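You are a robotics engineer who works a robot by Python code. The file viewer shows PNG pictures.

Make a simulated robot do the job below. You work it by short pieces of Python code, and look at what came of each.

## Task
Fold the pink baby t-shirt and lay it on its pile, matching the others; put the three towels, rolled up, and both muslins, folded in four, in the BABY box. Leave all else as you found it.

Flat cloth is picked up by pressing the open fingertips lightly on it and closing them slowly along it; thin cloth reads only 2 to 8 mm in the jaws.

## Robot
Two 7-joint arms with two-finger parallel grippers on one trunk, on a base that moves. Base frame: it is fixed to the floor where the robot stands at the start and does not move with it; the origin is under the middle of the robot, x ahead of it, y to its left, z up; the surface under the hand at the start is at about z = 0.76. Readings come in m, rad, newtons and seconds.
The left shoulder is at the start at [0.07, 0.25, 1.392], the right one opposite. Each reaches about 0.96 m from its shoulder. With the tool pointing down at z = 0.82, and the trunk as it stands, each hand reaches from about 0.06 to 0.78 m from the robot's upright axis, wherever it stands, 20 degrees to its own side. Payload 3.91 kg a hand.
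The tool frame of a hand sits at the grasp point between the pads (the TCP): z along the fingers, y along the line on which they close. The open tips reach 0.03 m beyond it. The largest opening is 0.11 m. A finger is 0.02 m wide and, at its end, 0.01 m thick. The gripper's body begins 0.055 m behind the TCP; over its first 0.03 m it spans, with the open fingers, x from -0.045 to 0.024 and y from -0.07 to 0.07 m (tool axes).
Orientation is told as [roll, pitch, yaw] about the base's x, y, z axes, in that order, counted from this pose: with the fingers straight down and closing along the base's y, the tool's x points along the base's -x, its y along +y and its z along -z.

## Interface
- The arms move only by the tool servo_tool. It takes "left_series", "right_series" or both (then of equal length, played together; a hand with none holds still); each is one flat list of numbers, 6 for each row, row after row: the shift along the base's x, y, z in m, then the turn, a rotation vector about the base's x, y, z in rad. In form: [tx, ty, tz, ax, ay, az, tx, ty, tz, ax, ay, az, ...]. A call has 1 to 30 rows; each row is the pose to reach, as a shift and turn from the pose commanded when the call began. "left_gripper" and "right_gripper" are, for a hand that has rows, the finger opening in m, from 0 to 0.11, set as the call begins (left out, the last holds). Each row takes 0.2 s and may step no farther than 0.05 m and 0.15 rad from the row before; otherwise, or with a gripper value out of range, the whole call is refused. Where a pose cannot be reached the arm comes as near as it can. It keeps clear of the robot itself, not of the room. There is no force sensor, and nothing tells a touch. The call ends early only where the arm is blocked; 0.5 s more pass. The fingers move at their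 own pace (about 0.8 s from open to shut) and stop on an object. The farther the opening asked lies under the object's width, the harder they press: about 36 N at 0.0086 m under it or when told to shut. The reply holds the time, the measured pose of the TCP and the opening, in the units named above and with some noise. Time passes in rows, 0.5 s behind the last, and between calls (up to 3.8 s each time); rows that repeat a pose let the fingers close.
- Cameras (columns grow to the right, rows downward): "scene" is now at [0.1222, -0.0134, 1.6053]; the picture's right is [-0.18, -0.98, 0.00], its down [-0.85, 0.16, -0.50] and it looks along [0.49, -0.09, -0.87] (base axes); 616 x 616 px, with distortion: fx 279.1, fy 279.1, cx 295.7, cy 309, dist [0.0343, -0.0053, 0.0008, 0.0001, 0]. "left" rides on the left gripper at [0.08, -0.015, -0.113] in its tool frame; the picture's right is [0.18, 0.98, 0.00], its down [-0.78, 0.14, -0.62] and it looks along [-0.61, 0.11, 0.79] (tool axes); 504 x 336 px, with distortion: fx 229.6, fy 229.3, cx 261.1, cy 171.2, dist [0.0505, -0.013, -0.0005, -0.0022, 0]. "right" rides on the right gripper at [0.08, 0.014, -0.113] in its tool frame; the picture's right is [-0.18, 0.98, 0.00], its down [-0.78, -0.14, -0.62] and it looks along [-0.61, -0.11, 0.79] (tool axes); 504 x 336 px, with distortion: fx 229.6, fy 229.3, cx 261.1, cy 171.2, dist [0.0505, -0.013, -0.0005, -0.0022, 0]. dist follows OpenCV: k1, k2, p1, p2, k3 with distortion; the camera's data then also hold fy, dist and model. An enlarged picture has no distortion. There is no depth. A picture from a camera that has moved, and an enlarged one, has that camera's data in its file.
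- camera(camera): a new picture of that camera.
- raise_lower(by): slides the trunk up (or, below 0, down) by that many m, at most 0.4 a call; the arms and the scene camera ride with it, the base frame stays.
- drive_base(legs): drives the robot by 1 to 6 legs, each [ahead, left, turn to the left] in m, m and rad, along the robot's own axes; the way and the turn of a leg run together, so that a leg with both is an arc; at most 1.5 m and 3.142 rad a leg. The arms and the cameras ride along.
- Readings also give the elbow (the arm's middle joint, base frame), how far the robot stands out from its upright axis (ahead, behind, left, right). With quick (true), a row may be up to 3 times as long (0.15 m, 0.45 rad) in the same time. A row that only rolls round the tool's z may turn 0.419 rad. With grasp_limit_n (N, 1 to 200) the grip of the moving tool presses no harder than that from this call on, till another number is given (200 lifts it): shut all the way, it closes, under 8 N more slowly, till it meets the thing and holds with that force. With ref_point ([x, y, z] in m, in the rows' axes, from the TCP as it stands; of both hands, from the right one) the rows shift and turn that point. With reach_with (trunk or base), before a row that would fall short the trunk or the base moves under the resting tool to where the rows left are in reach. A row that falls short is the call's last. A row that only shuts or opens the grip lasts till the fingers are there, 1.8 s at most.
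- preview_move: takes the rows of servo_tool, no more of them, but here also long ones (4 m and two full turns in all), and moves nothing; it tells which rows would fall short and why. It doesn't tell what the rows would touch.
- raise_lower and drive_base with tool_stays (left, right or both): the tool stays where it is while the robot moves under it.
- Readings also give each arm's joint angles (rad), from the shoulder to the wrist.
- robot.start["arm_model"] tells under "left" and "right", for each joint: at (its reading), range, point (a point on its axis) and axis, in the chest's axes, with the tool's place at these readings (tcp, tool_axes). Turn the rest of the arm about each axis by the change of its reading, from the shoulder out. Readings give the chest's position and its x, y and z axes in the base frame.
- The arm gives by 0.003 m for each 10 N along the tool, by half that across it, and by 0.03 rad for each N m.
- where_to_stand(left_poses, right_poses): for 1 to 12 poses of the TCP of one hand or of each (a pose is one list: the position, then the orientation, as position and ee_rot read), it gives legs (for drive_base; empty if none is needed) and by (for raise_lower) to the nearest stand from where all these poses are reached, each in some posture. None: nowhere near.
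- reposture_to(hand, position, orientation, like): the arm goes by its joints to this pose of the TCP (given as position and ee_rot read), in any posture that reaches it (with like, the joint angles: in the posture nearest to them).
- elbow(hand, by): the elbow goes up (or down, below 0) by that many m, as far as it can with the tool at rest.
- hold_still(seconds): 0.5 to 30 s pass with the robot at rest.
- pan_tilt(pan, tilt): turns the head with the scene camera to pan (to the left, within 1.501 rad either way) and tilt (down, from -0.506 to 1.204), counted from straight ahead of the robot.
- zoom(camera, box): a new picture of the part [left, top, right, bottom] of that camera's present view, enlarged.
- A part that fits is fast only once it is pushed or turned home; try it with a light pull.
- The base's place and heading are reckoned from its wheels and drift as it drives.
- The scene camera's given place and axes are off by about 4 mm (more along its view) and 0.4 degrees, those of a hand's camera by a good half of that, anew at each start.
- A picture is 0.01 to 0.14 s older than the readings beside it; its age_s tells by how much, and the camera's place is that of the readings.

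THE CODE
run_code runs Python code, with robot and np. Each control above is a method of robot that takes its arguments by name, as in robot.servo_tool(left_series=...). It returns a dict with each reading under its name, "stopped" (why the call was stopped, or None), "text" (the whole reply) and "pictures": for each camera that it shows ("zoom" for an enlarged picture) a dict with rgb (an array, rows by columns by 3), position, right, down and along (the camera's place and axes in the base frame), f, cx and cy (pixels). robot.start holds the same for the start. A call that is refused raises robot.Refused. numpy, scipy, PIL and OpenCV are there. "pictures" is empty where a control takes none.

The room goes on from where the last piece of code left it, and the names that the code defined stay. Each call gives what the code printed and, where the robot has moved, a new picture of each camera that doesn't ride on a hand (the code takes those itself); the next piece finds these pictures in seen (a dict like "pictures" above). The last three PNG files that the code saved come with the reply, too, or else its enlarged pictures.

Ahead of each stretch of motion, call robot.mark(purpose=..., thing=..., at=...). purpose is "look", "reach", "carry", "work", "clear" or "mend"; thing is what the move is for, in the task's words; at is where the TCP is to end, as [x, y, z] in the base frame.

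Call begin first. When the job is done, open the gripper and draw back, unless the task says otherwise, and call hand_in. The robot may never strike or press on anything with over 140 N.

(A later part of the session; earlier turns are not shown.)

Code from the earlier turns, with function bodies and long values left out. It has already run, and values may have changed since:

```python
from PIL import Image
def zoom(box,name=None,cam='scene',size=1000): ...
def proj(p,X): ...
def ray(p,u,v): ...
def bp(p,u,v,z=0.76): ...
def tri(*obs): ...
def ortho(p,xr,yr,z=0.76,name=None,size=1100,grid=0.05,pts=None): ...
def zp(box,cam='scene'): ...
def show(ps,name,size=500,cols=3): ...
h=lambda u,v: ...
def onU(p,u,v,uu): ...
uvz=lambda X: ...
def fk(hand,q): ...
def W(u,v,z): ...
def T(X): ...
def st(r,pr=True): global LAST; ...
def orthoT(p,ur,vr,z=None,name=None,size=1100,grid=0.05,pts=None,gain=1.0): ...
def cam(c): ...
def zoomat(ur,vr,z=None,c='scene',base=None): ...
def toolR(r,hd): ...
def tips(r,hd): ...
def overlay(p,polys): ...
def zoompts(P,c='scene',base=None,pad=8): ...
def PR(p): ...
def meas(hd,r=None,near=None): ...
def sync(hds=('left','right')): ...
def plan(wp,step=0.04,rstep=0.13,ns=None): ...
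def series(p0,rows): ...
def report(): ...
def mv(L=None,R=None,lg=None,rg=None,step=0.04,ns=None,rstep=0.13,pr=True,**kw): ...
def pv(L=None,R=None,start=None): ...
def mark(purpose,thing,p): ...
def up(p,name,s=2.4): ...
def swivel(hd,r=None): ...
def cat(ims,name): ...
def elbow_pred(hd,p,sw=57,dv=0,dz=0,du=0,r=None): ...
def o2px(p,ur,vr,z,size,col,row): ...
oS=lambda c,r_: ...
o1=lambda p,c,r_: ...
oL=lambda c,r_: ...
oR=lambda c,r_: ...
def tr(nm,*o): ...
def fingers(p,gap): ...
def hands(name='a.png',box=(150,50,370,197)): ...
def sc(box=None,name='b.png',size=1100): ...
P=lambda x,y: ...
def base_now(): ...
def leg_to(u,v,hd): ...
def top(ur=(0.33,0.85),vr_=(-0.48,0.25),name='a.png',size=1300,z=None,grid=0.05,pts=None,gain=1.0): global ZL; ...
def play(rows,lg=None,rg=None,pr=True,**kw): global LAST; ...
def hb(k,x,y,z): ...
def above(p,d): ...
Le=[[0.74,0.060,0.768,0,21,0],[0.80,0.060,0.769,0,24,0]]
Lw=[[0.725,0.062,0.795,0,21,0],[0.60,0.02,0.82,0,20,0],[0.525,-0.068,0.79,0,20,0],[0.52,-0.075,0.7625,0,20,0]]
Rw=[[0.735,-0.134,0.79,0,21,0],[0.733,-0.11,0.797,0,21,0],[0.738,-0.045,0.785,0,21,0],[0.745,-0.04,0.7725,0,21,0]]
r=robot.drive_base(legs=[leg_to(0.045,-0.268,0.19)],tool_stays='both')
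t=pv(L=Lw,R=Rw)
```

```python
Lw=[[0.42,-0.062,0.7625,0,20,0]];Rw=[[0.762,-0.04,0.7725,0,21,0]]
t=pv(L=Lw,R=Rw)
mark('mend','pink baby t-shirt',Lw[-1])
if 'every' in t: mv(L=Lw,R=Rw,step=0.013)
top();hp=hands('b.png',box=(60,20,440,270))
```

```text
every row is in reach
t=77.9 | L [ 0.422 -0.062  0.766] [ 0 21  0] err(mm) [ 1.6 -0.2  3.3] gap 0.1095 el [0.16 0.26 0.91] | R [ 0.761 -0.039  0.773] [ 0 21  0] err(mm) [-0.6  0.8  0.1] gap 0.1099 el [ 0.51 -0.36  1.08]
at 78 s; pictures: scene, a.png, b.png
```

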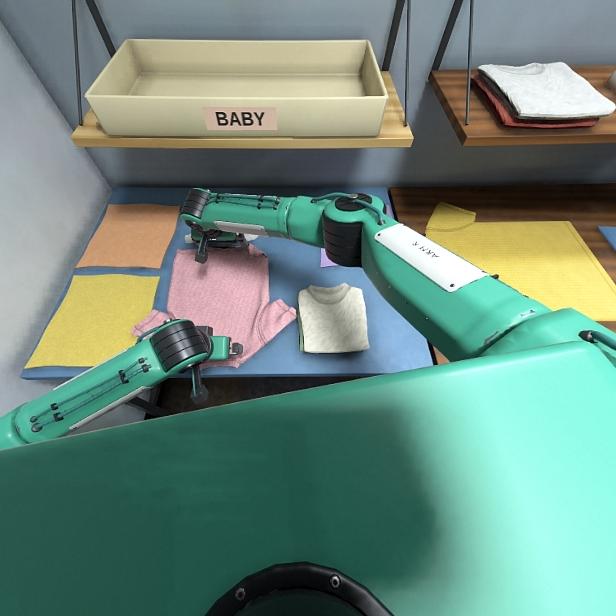

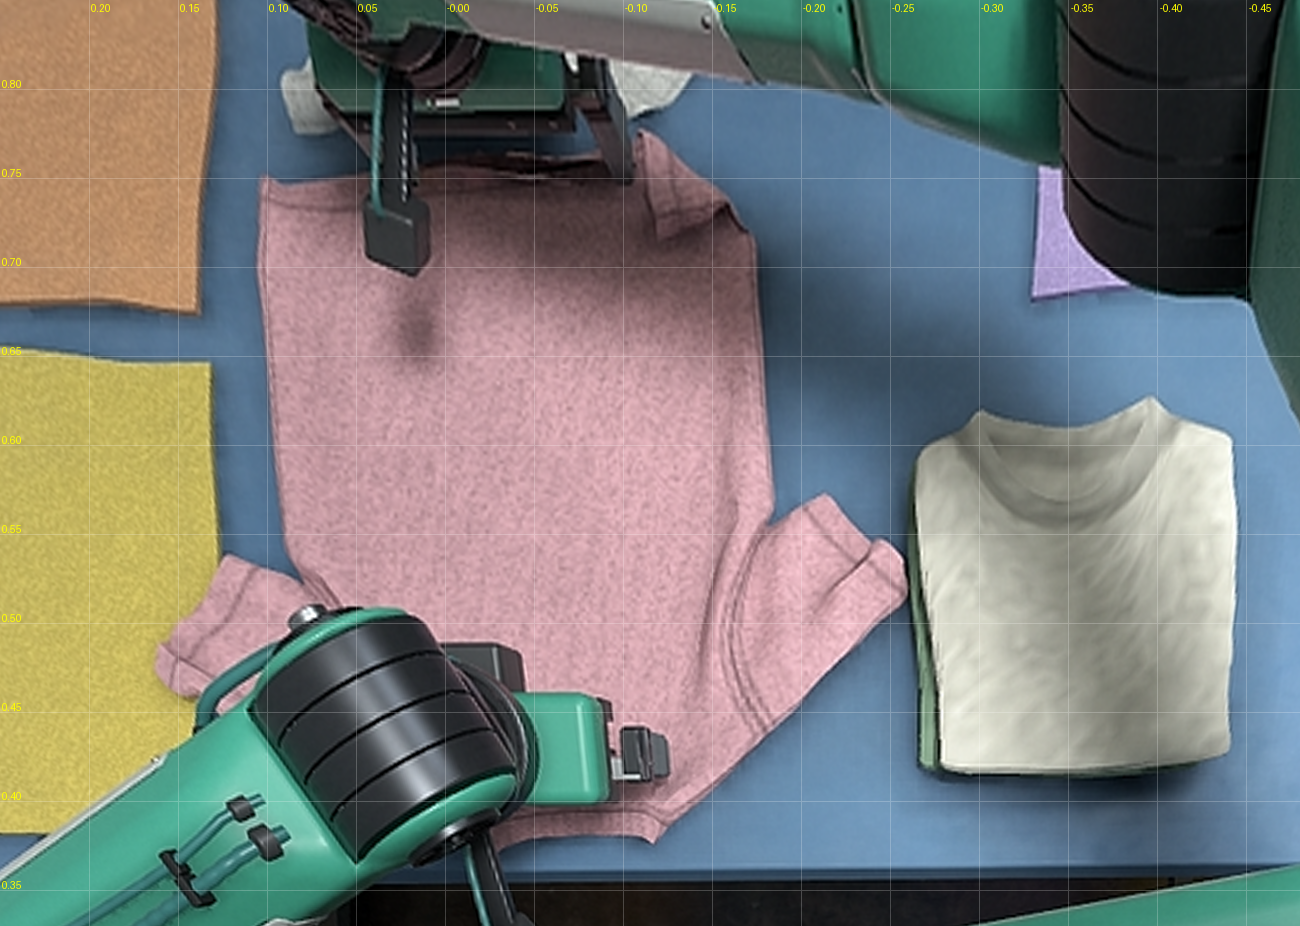

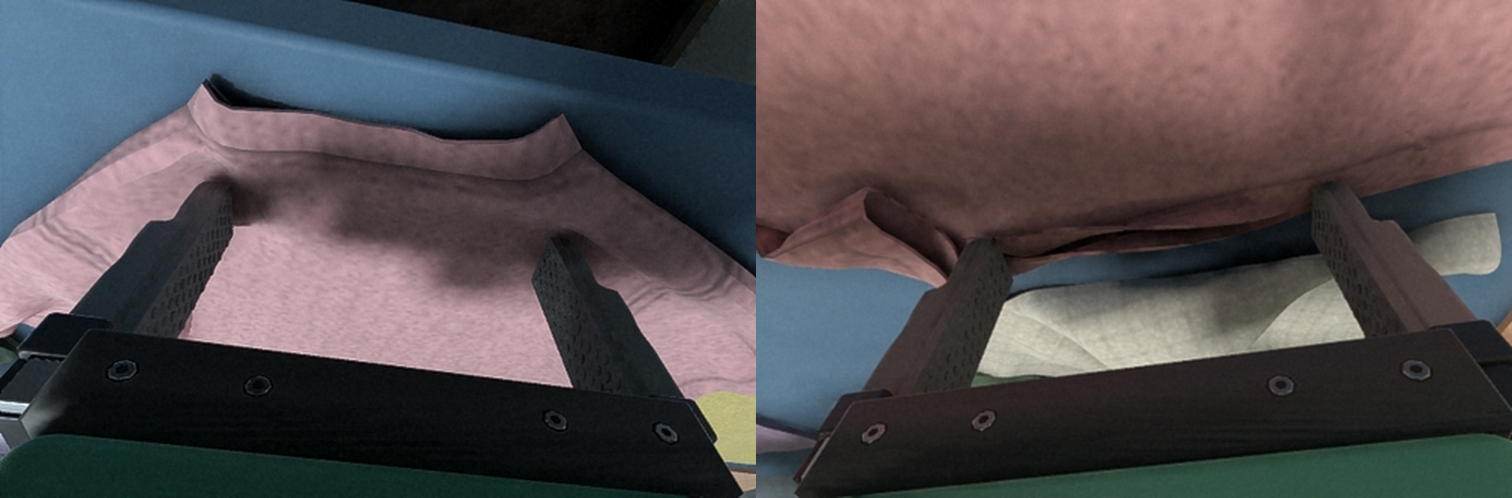

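```python
mark('mend','pink baby t-shirt',[0.795,-0.185,0.772,0,22,0])
mv(R=[[0.783,-0.042,0.7715,0,22,0],[0.787,-0.045,0.80,0,22,0]],step=0.014)
mv(R=[[0.745,-0.075,0.81,0,21,0],[0.703,-0.097,0.79,0,20,0],[0.705,-0.102,0.773,0,20,0],[0.75,-0.145,0.7725,0,20,0],[0.792,-0.183,0.772,0,22,0],[0.797,-0.188,0.80,0,22,0],[0.775,-0.18,0.815,0,20,0]],rg=0.004,step=[0.025,0.025,0.01,0.015,0.015,0.02,0.02])
top();hp=hands('b.png',box=(60,0,440,250))
```

```text
t=79.5 | L [ 0.421 -0.062  0.766] [ 0 20  0] err(mm) [ 1.2 -0.1  3.3] gap 0.1095 el [0.16 0.26 0.91] | R [ 0.787 -0.045  0.8  ] [ 0 22  0] err(mm) [ 0.  -0.2  0.2] gap 0.1099 el [ 0.52 -0.36  1.09] 
t=84.0 | L [ 0.421 -0.062  0.766] [ 0 20  0] err(mm) [ 0.7 -0.3  3.2] gap 0.1095 el [0.16 0.26 0.91] | R [ 0.775 -0.18   0.815] [ 0 20  0] err(mm) [ 0.  -0.3 -0.2] gap 0.0041 el [ 0.55 -0.51  1.11]
at 84 s; pictures: scene, a.png, b.png
```

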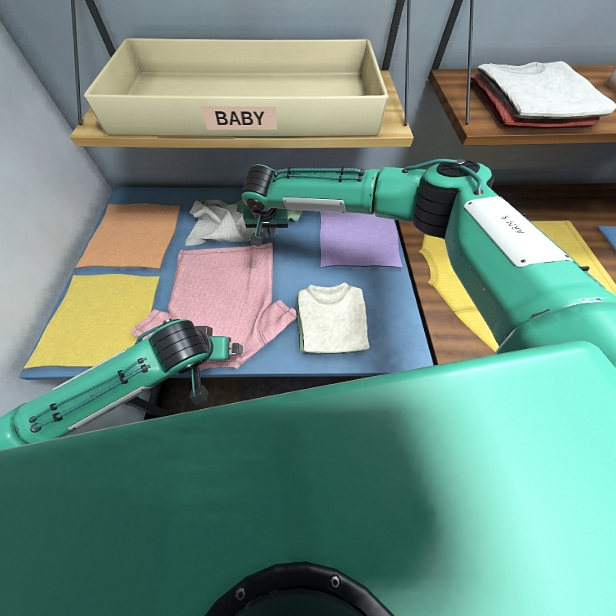

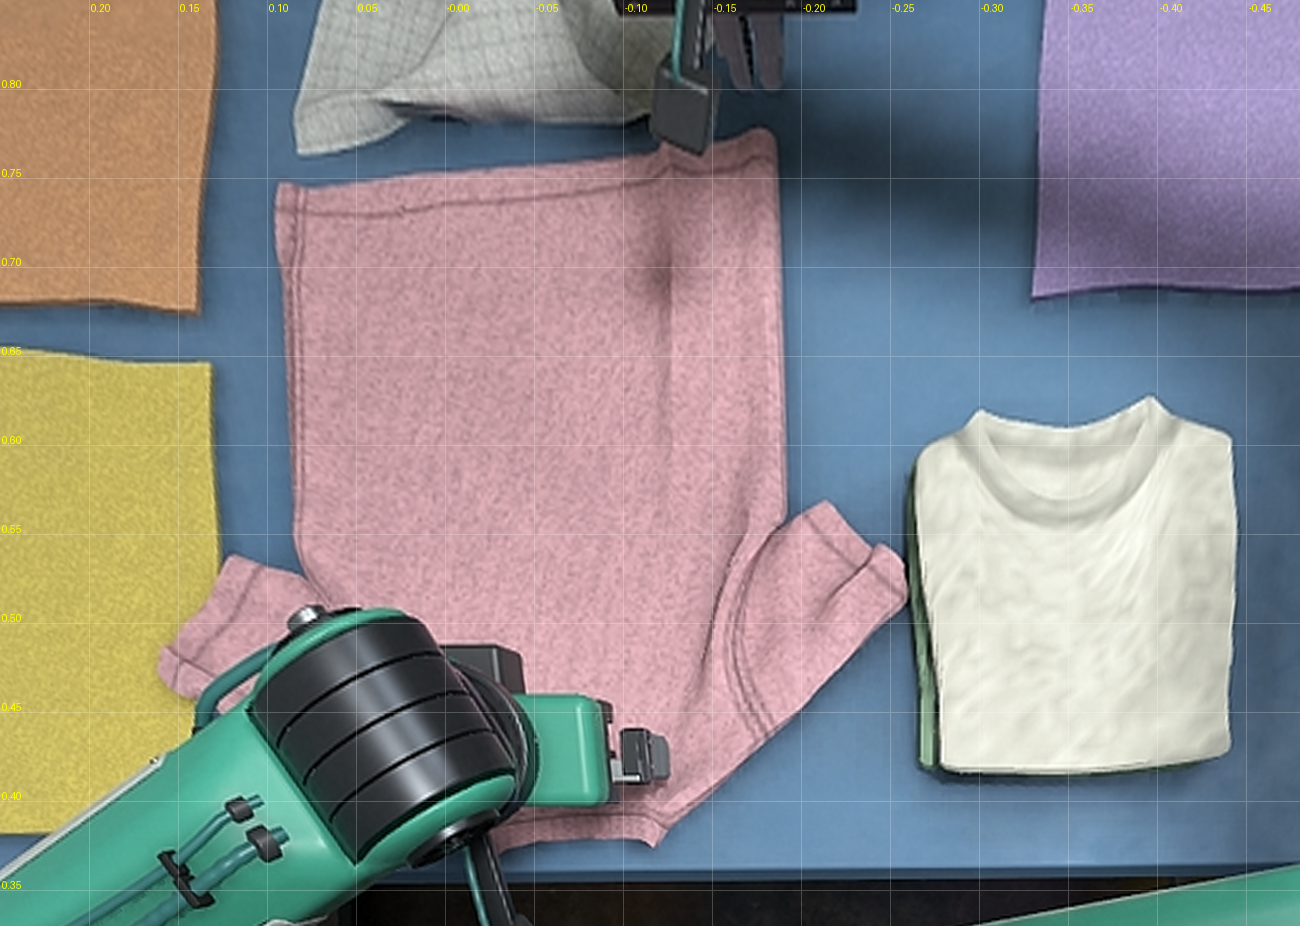

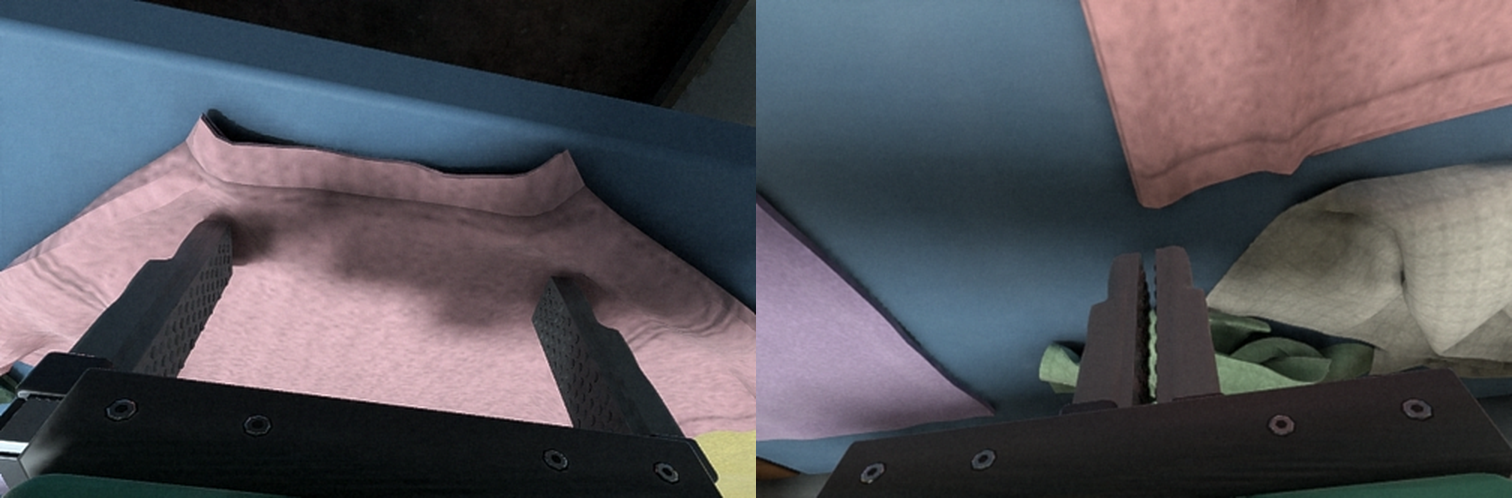

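```python
cr=T(bp(hp[1],(1143-756)/1.5,206/1.5,0.765));print(cr)
Lw=[[0.425,-0.065,0.80,0,20,0],[0.49,-0.17,0.825,0,20,0],[0.54,-0.222,0.808,0,20,0]]
Rw=[[0.77,-0.18,0.81,0,20,0],[cr[0]-0.018,cr[1]+0.008,0.80,0,20,0],[cr[0]-0.02,cr[1]+0.008,0.795,0,20,0]]
t=pv(L=Lw,R=Rw)
mark('reach','pink baby t-shirt',Lw[-1])
if 'every' in t:
    mv(L=Lw[:1],step=0.02,pr=False)
    mv(L=Lw[1:],R=Rw[1:],lg=0.03,rg=0.032,step=[0.04,0.025])
top();hp=hands('b.png',box=(130,20,390,193))
```

```text
[ 0.78905137 -0.18466643  0.765     ]
every row is in reach
t=87.5 | L [ 0.54  -0.221  0.808] [ 0 20  0] err(mm) [ 0.1  0.6 -0.1] gap 0.0296 el [0.31 0.09 0.9 ] | R [ 0.768 -0.176  0.796] [ 0 20  0] err(mm) [-0.8  1.   0.6] gap 0.0318 el [ 0.55 -0.5   1.09]
at 88 s; pictures: scene, a.png, b.png
```

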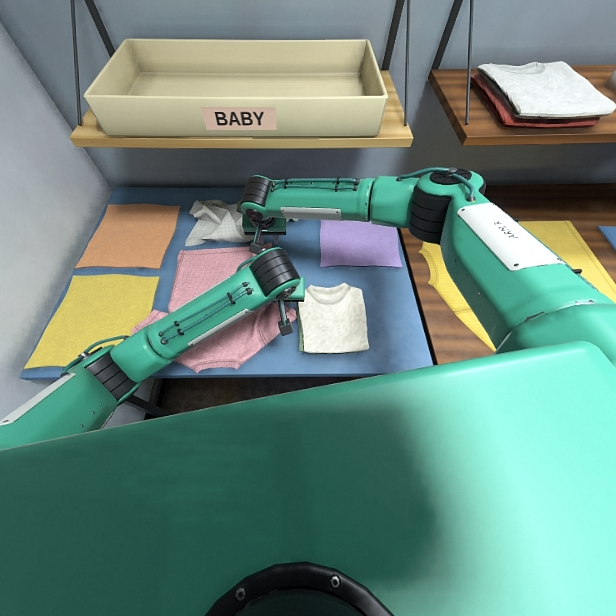

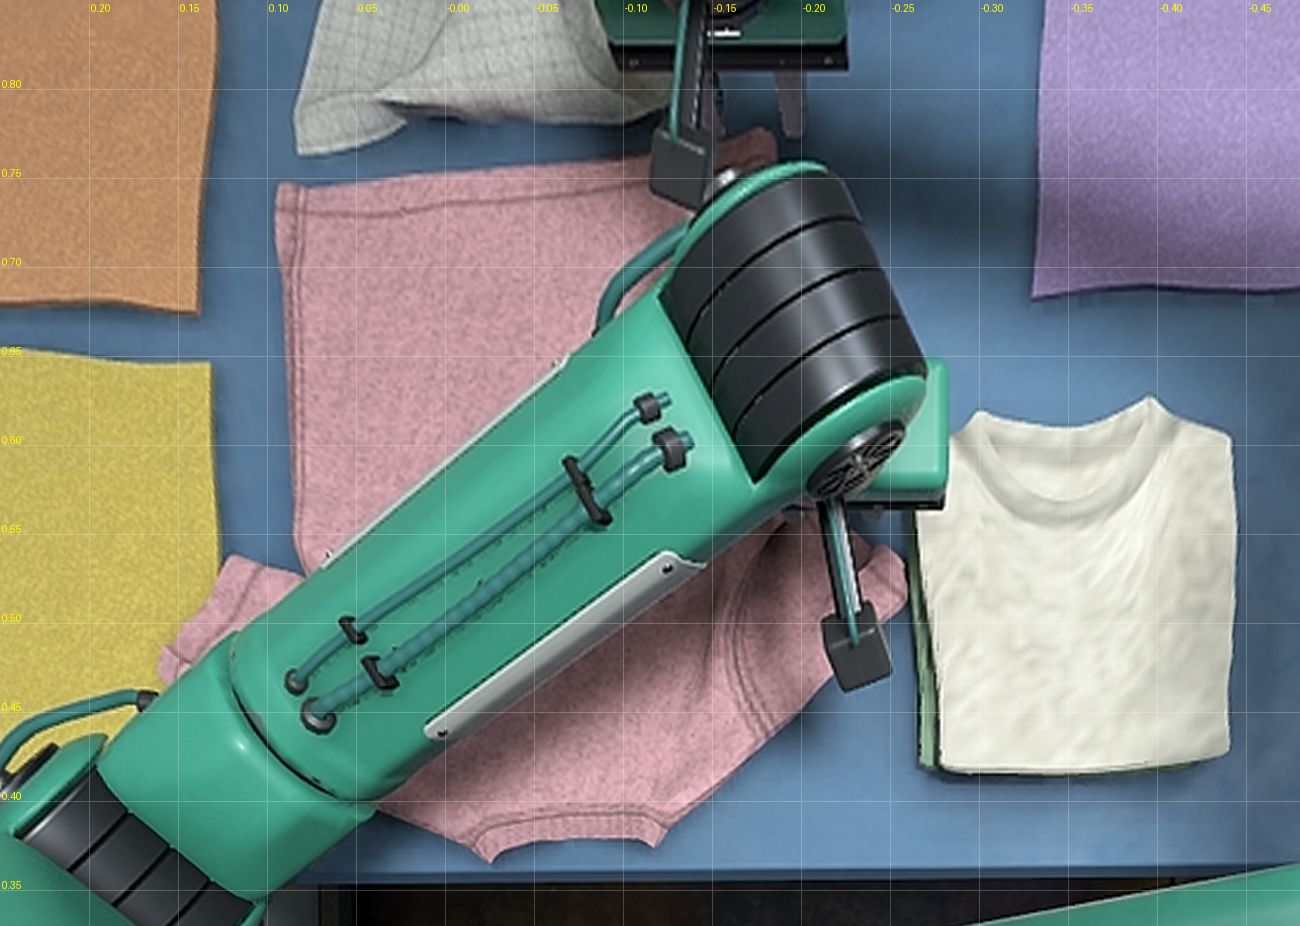

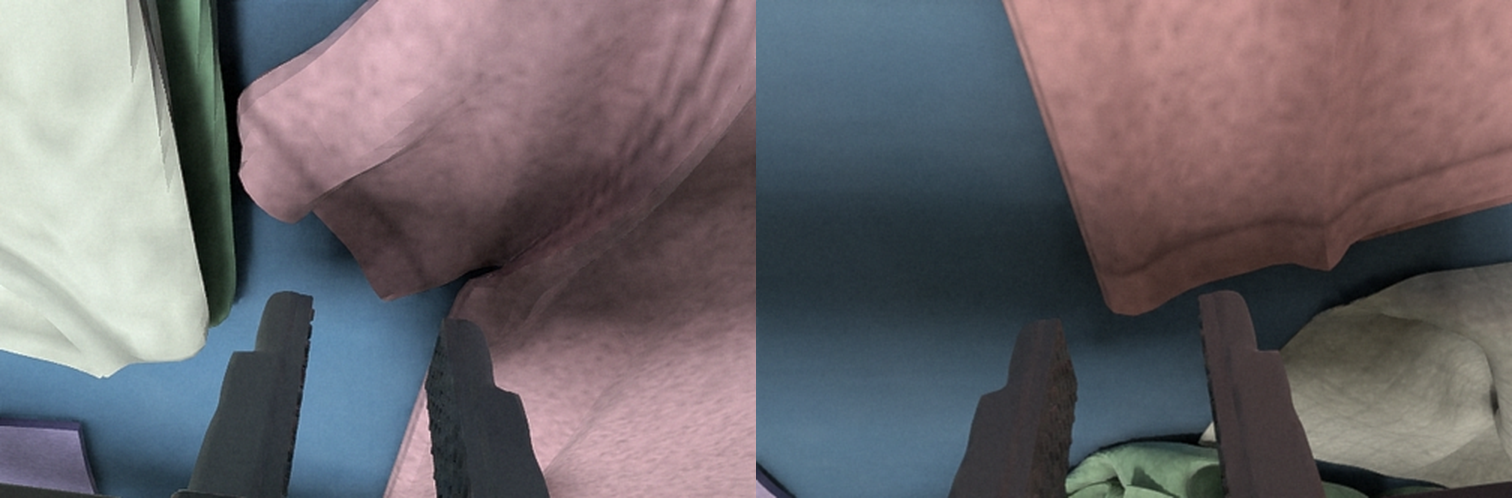

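```python
def hb(k,x,y,z): return T(bp(hp[k],(x-756*k)/1.5,y/1.5,z))
for q in((385,298,0.76),(315,210,0.762),(240,170,0.775),(290,220,0.778),(235,200,0.765),(185,200,0.79),(490,270,0.76)):print(q,np.round(hb(0,*q),3))
for q in((1115,312,0.765),(1050,125,0.765)):print(q,np.round(hb(1,*q),3))
def ov(Lp=None,lgap=0.03,Rp=None,rgap=0.03,name='b.png'):
    ps=[overlay(hp[0],fingers(Lp,lgap)) if Lp is not None else hp[0],overlay(hp[1],fingers(Rp,rgap)) if Rp is not None else hp[1]]
    cat([Image.fromarray(p['rgb']).resize((756,498),Image.LANCZOS) for p in ps],name)
Lg=[0.540,-0.227,0.763,0,20,0];Rg=[0.768,-0.179,0.7675,0,20,0]
ov(Lg,0.03,Rg,0.032)
```

```text
(385, 298, 0.76) [ 0.574 -0.215  0.76 ]
(315, 210, 0.762) [ 0.543 -0.24   0.762]
(240, 170, 0.775) [ 0.524 -0.259  0.775]
(290, 220, 0.778) [ 0.534 -0.246  0.778]
(235, 200, 0.765) [ 0.542 -0.262  0.765]
(185, 200, 0.79) [ 0.523 -0.268  0.79 ]
(490, 270, 0.76) [ 0.555 -0.186  0.76 ]
(1115, 312, 0.765) [ 0.791 -0.184  0.765]
(1050, 125, 0.765) [ 0.729 -0.187  0.765]
at 88 s; pictures: b.png
```

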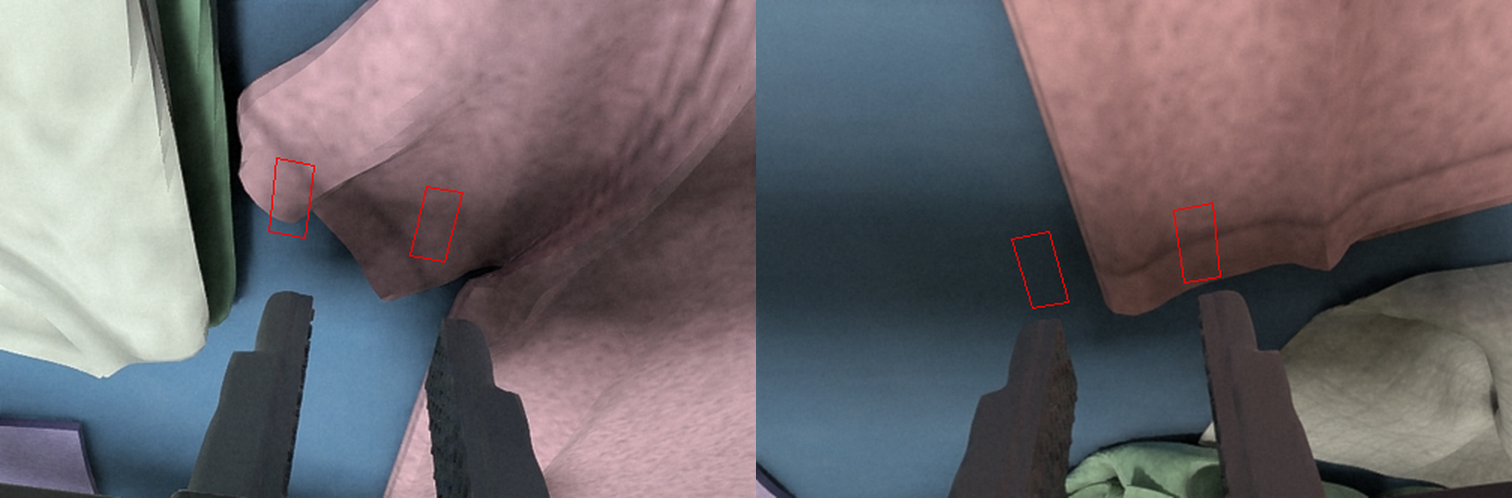

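```python
Lg=[0.538,-0.228,0.7625,0,20,0];Rg=[0.764,-0.177,0.767,0,20,0]
mark('reach','pink baby t-shirt',Lg)
mv(L=[above(Lg,0.014),Lg],R=[above(Rg,0.012),Rg],step=[0.02,0.008])
hp=hands('a.png')
mv(L=[Lg],R=[Rg],lg=0,rg=0,ns=[3],grasp_limit_n=30)
hp=hands('b.png',box=(190,90,330,183))
```

```text
t=88.6 | L [ 0.538 -0.228  0.765] [ 0 20  0] err(mm) [-0.2 -0.1  3. ] gap 0.0296 el [0.3  0.09 0.88] | R [ 0.764 -0.176  0.771] [ 0 20  0] err(mm) [-0.2  1.2  4. ] gap 0.0318 el [ 0.54 -0.5   1.08] 
t=90.4 | L [ 0.538 -0.228  0.765] [ 0 20  0] err(mm) [-0.2 -0.2  2.9] gap 0.0022 el [0.3  0.09 0.88] | R [ 0.763 -0.175  0.771] [ 0 20  0] err(mm) [-0.9  1.8  4.1] gap 0.0022 el [ 0.54 -0.5   1.08]
at 90 s; pictures: scene, a.png, b.png
```

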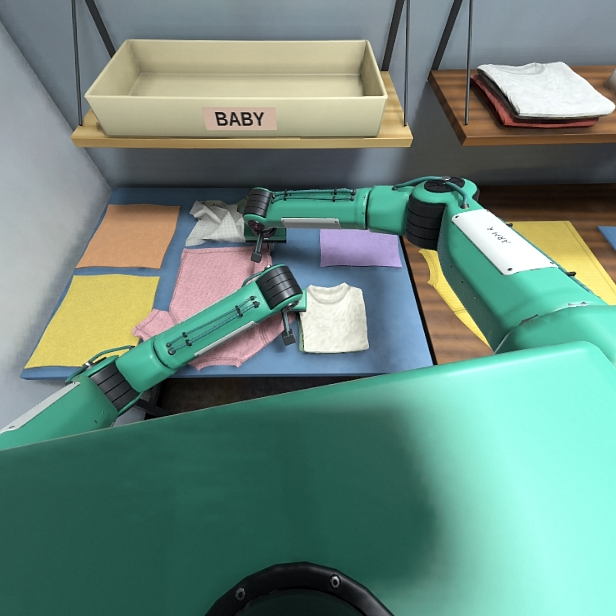

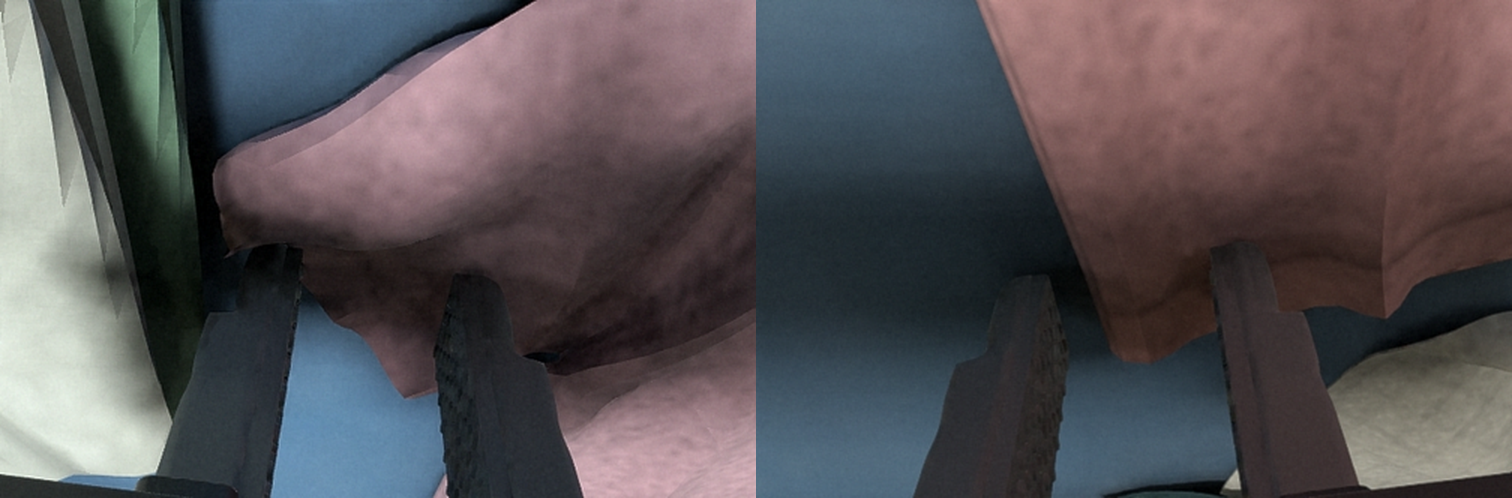

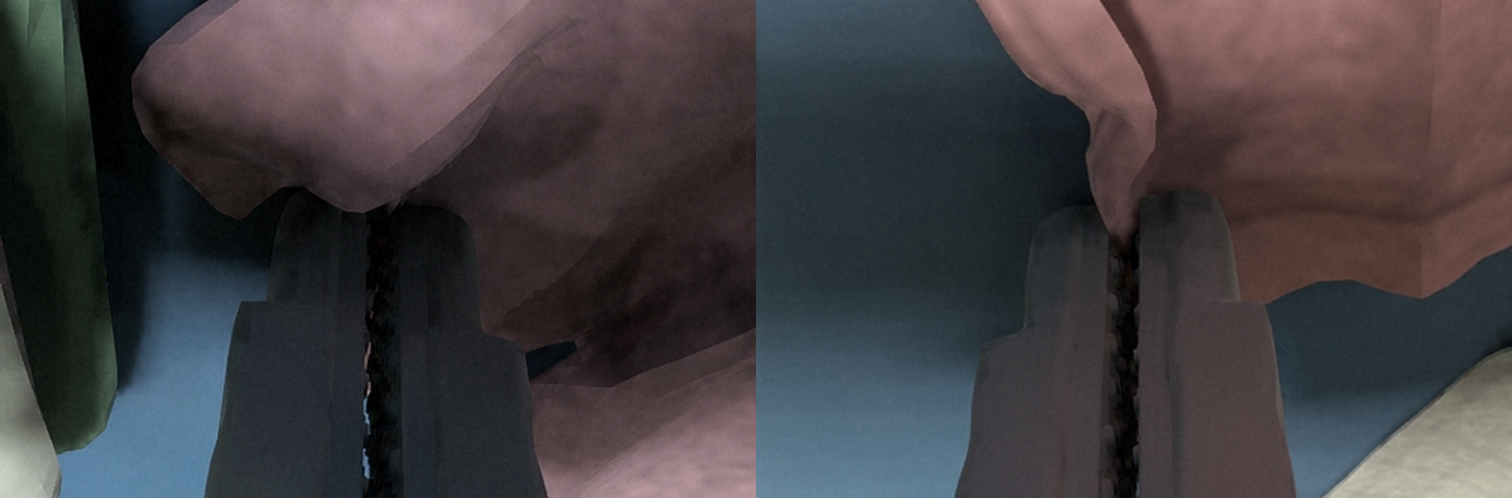

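```python
Lw=[[0.535,-0.228,0.80,0,20,0],[0.518,-0.258,0.812,0,20,0]];Rw=[[0.758,-0.185,0.788,0,20,0],[0.742,-0.214,0.797,0,20,0]]
mark('work','pink baby t-shirt',Lw[-1])
mv(L=Lw,R=Rw,step=0.016)
top();hp=hands('b.png',box=(0,0,504,336))
```

```text
t=92.2 | L [ 0.518 -0.258  0.812] [ 0 20  0] err(mm) [ 0.   0.3 -0.4] gap 0.0022 el [0.31 0.07 0.89] | R [ 0.741 -0.213  0.797] [ 0 20  0] err(mm) [-0.6  0.7  0.4] gap 0.0022 el [ 0.54 -0.55  1.1 ]
at 92 s; pictures: scene, a.png, b.png
```

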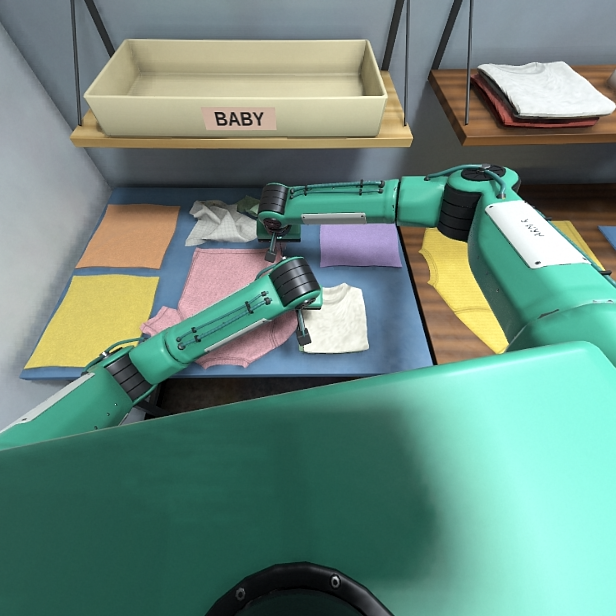

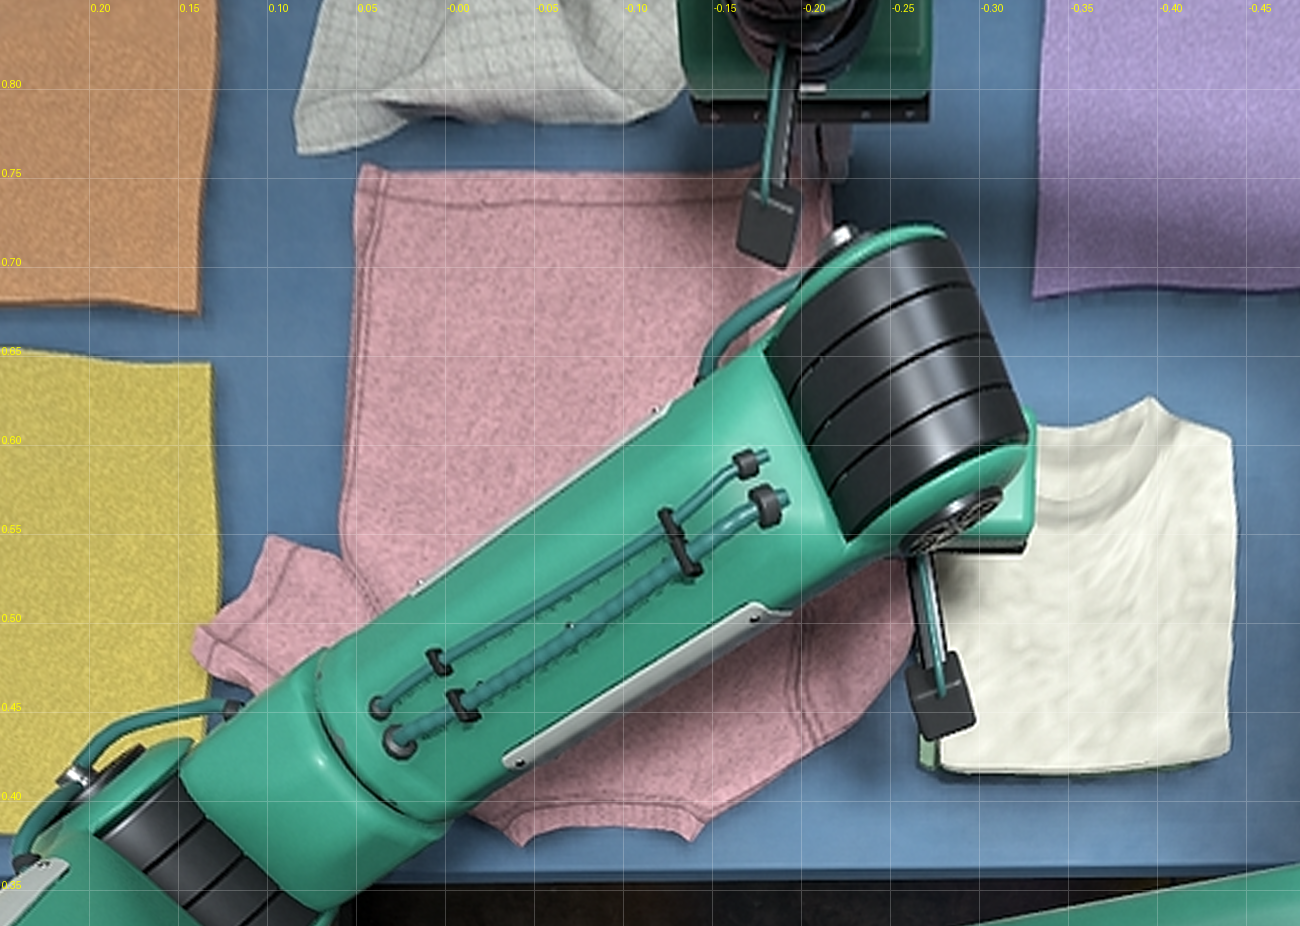

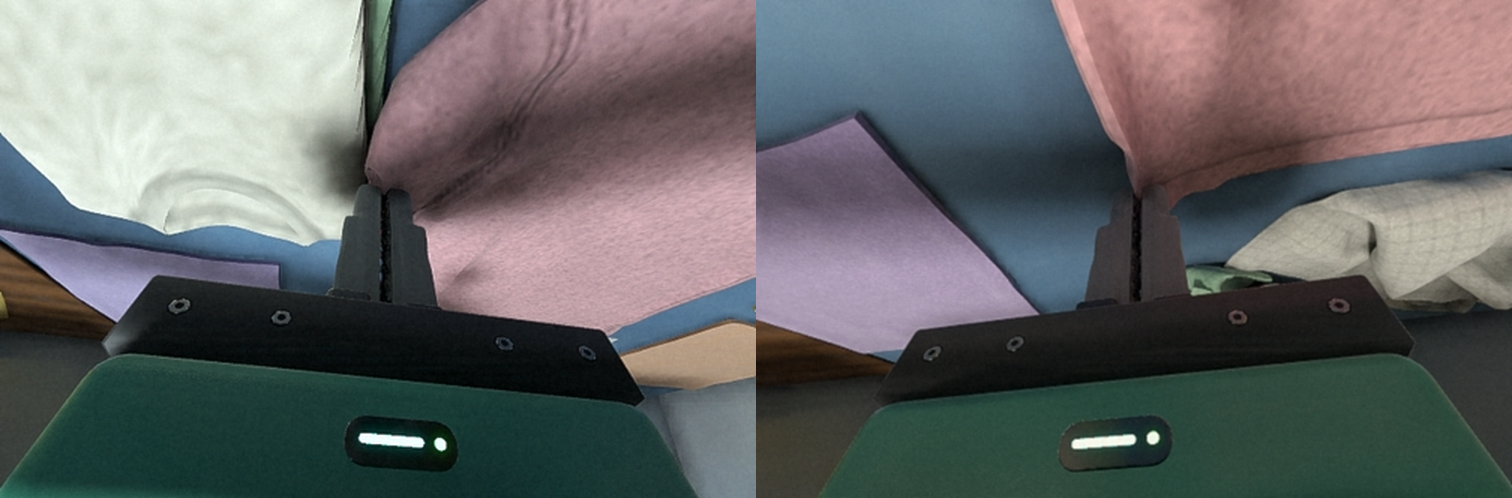

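```python
Lw=[[0.517,-0.21,0.843,0,18,-7],[0.515,-0.15,0.838,0,15,-17],[0.515,-0.092,0.786,0,12,-27]]
Rw=[[0.743,-0.192,0.806,0,20,-8],[0.744,-0.169,0.803,0,20,-19],[0.745,-0.151,0.787,0,20,-30]]
print(elbow_pred('left',Lw[-1],60),swivel('left'))
t=pv(L=Lw,R=Rw)
mark('work','pink baby t-shirt',Lw[-1])
if 'every' in t: mv(L=Lw,R=Rw,step=0.022)
top();hp=hands('b.png',box=(0,0,504,336))
```

```text
(array([0.208, 0.263, 0.936]), np.float64(0.461), np.float64(1.2)) 41.98923734989584
every row is in reach
t=95.6 | L [ 0.515 -0.092  0.786] [  0  12 -27] err(mm) [ 0.   0.4 -0.3] gap 0.0022 el [0.18 0.22 0.89] | R [ 0.745 -0.15   0.787] [  0  20 -30] err(mm) [-0.4  1.   0.4] gap 0.0022 el [ 0.52 -0.36  1.09]
at 96 s; pictures: scene, a.png, b.png
```

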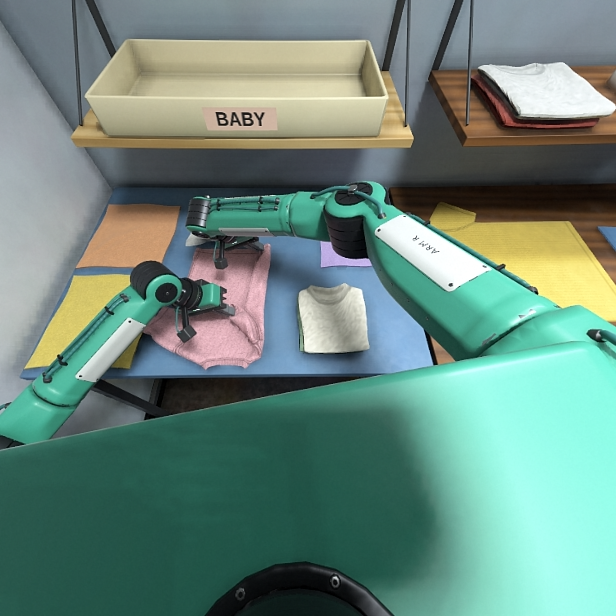

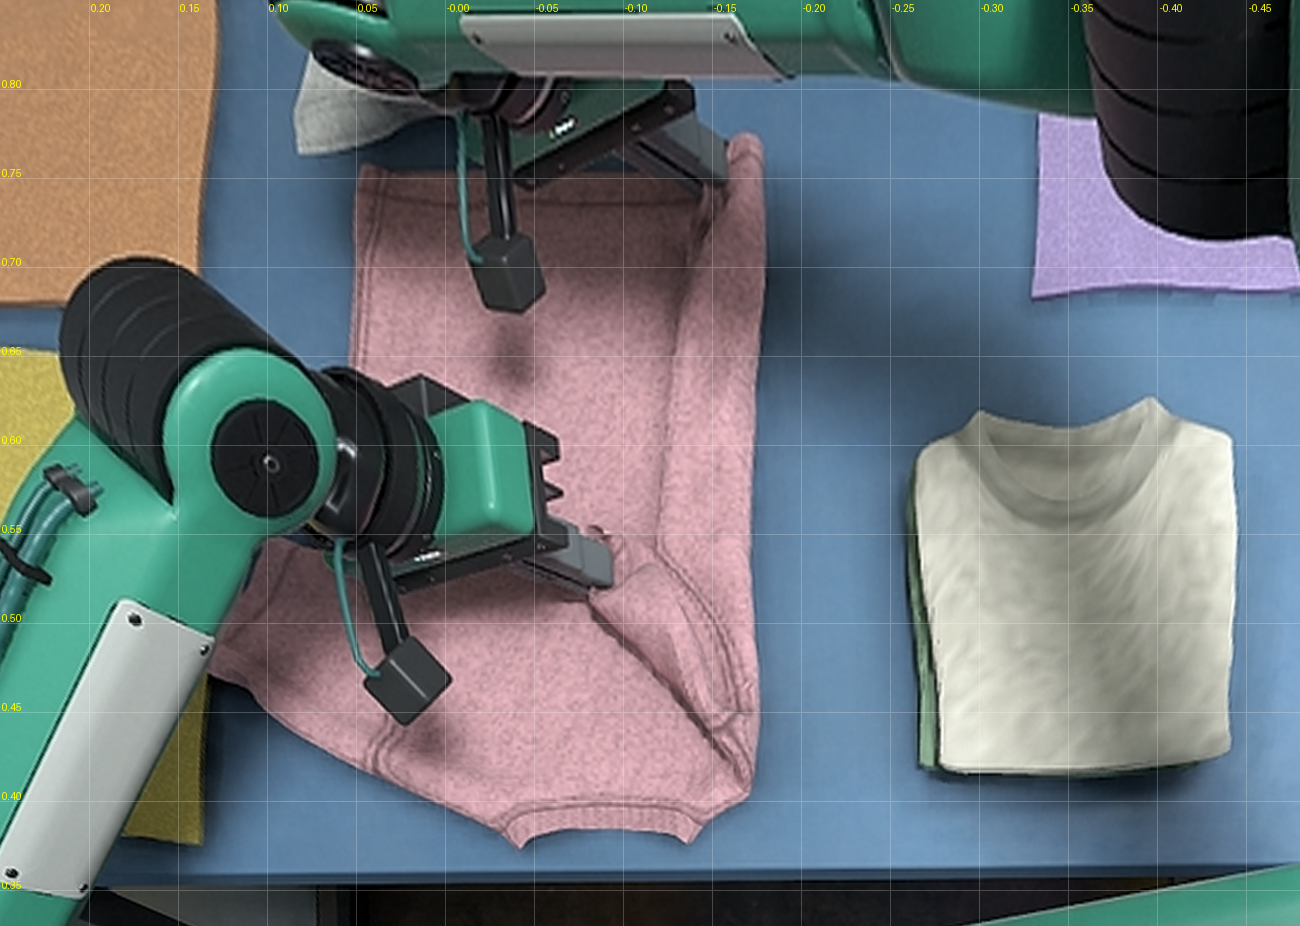

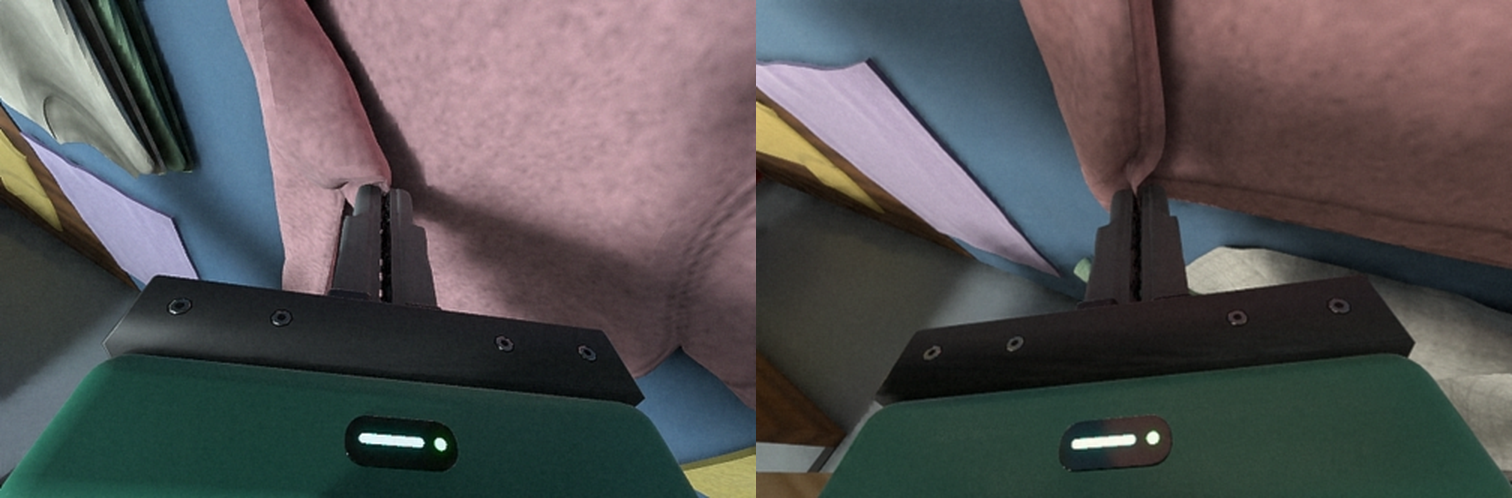

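```python
Lw=[[0.515,-0.088,0.787,0,12,-27],[0.515,-0.06,0.792,0,13,-24],[0.515,0.02,0.83,0,17,-10],[0.512,0.10,0.805,0,20,0]]
Rw=[[0.745,-0.145,0.787,0,20,-30],[0.745,-0.115,0.789,0,21,-26],[0.742,-0.05,0.825,0,25,-10],[0.74,0.035,0.803,0,28,0]]
print(elbow_pred('left',Lw[-1],55))
t=pv(L=Lw+[[0.512,0.10,0.762,0,20,0]],R=Rw+[[0.745,0.04,0.768,0,28,0]])
mark('reach','pink baby t-shirt',Lw[-1])
if 'every' in t: mv(L=Lw,R=Rw,lg=0.03,rg=0.032,step=[0.02,0.018,0.035,0.03],ns=[3,None,None,None])
top();hp=hands('b.png',box=(130,20,390,193))
```

```text
(array([0.127, 0.283, 0.924]), np.float64(0.429), np.float64(1.5))
right hand would fall short: row 5 (row 5: the arm would meet the robot's body; short by 0.005 m and 0.0 rad; the last pose is in reach with the trunk moved by -0.05 m; with reach_with the robot looks for a place from which the rows are in reach)
at 96 s; pictures: scene, a.png, b.png
```

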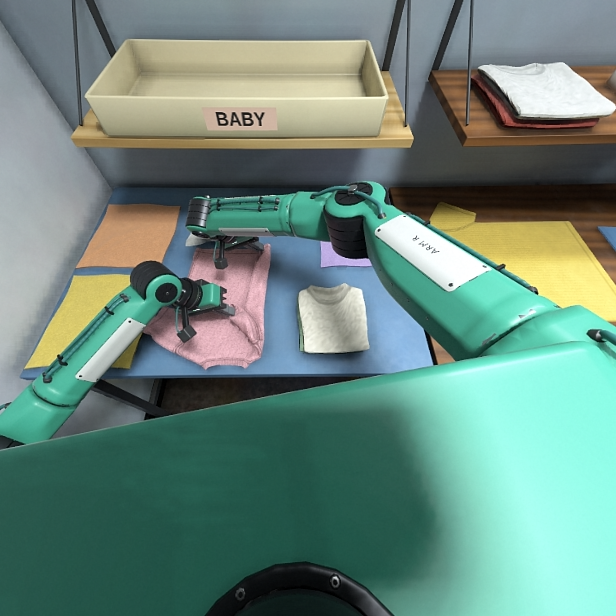

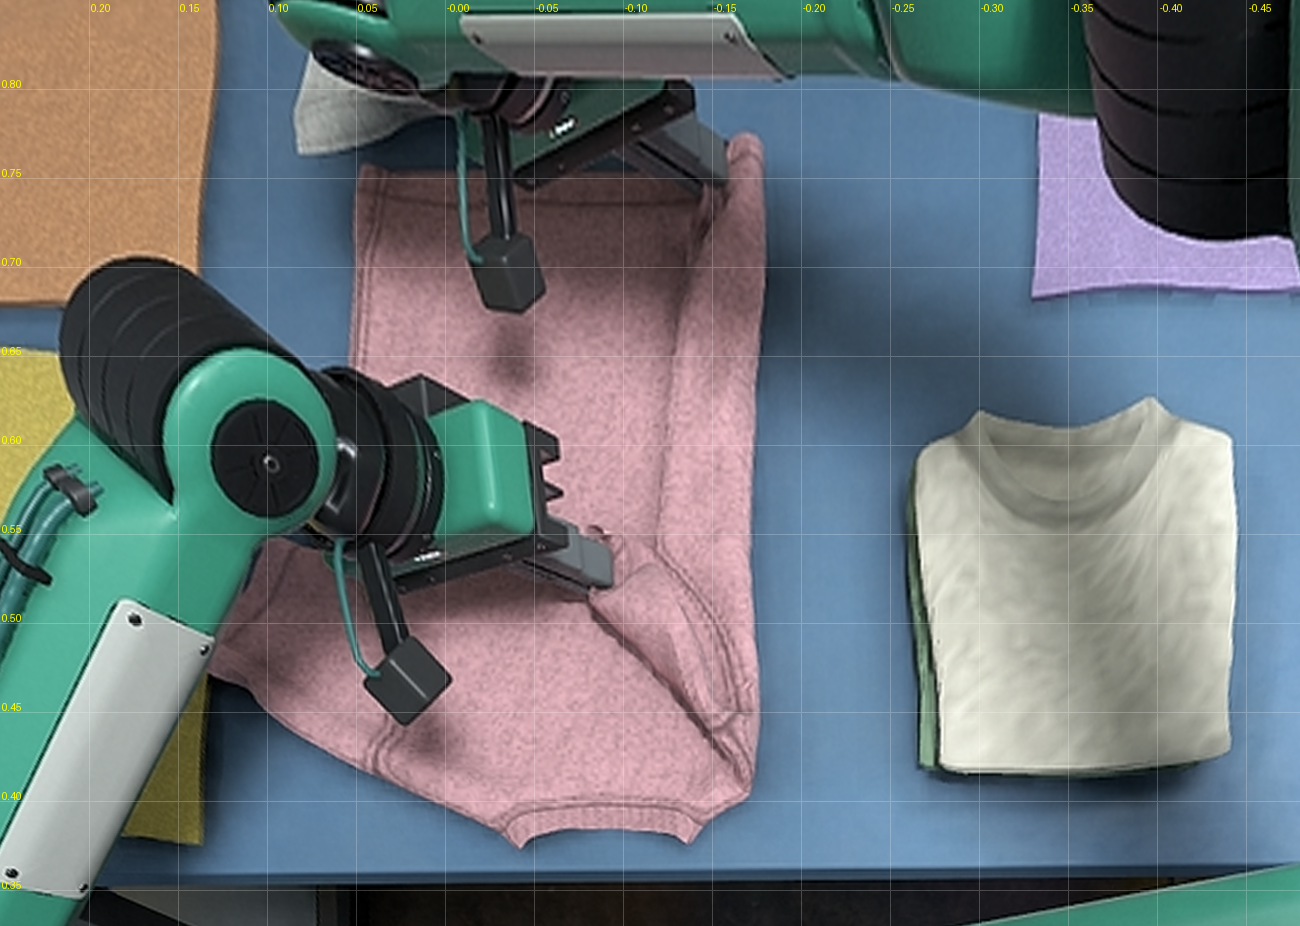

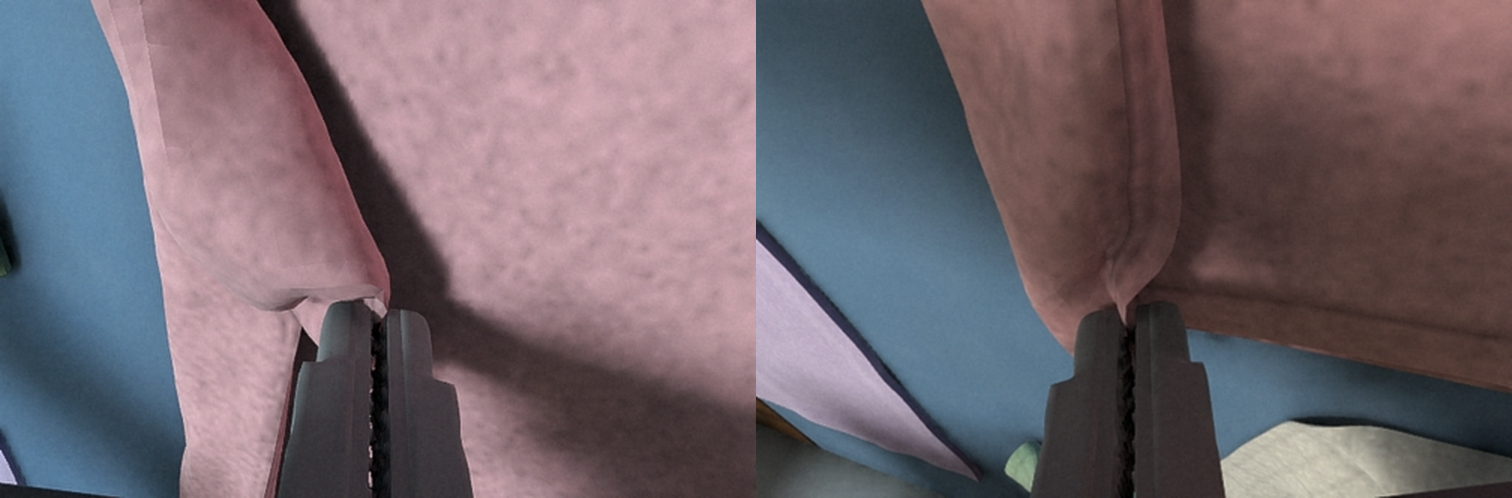

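```python
Rw[-1]=[0.738,0.033,0.803,0,31,0]
t=pv(L=Lw+[[0.512,0.10,0.762,0,20,0]],R=Rw+[[0.742,0.038,0.768,0,31,1]])
if 'every' in t: mv(L=Lw,R=Rw,lg=0.03,rg=0.032,step=[0.02,0.018,0.035,0.03],ns=[3,None,None,None])
top();hp=hands('b.png',box=(130,20,390,193))
```

```text
every row is in reach
t=98.7 | L [0.512 0.1   0.805] [ 0 20  0] err(mm) [ 0.5  0.4 -0.1] gap 0.0300 el [0.13 0.31 0.96] | R [0.738 0.033 0.803] [ 0 31  0] err(mm) [ 0.2  0.4 -0.4] gap 0.0322 el [ 0.49 -0.3   1.09]
at 99 s; pictures: scene, a.png, b.png
```

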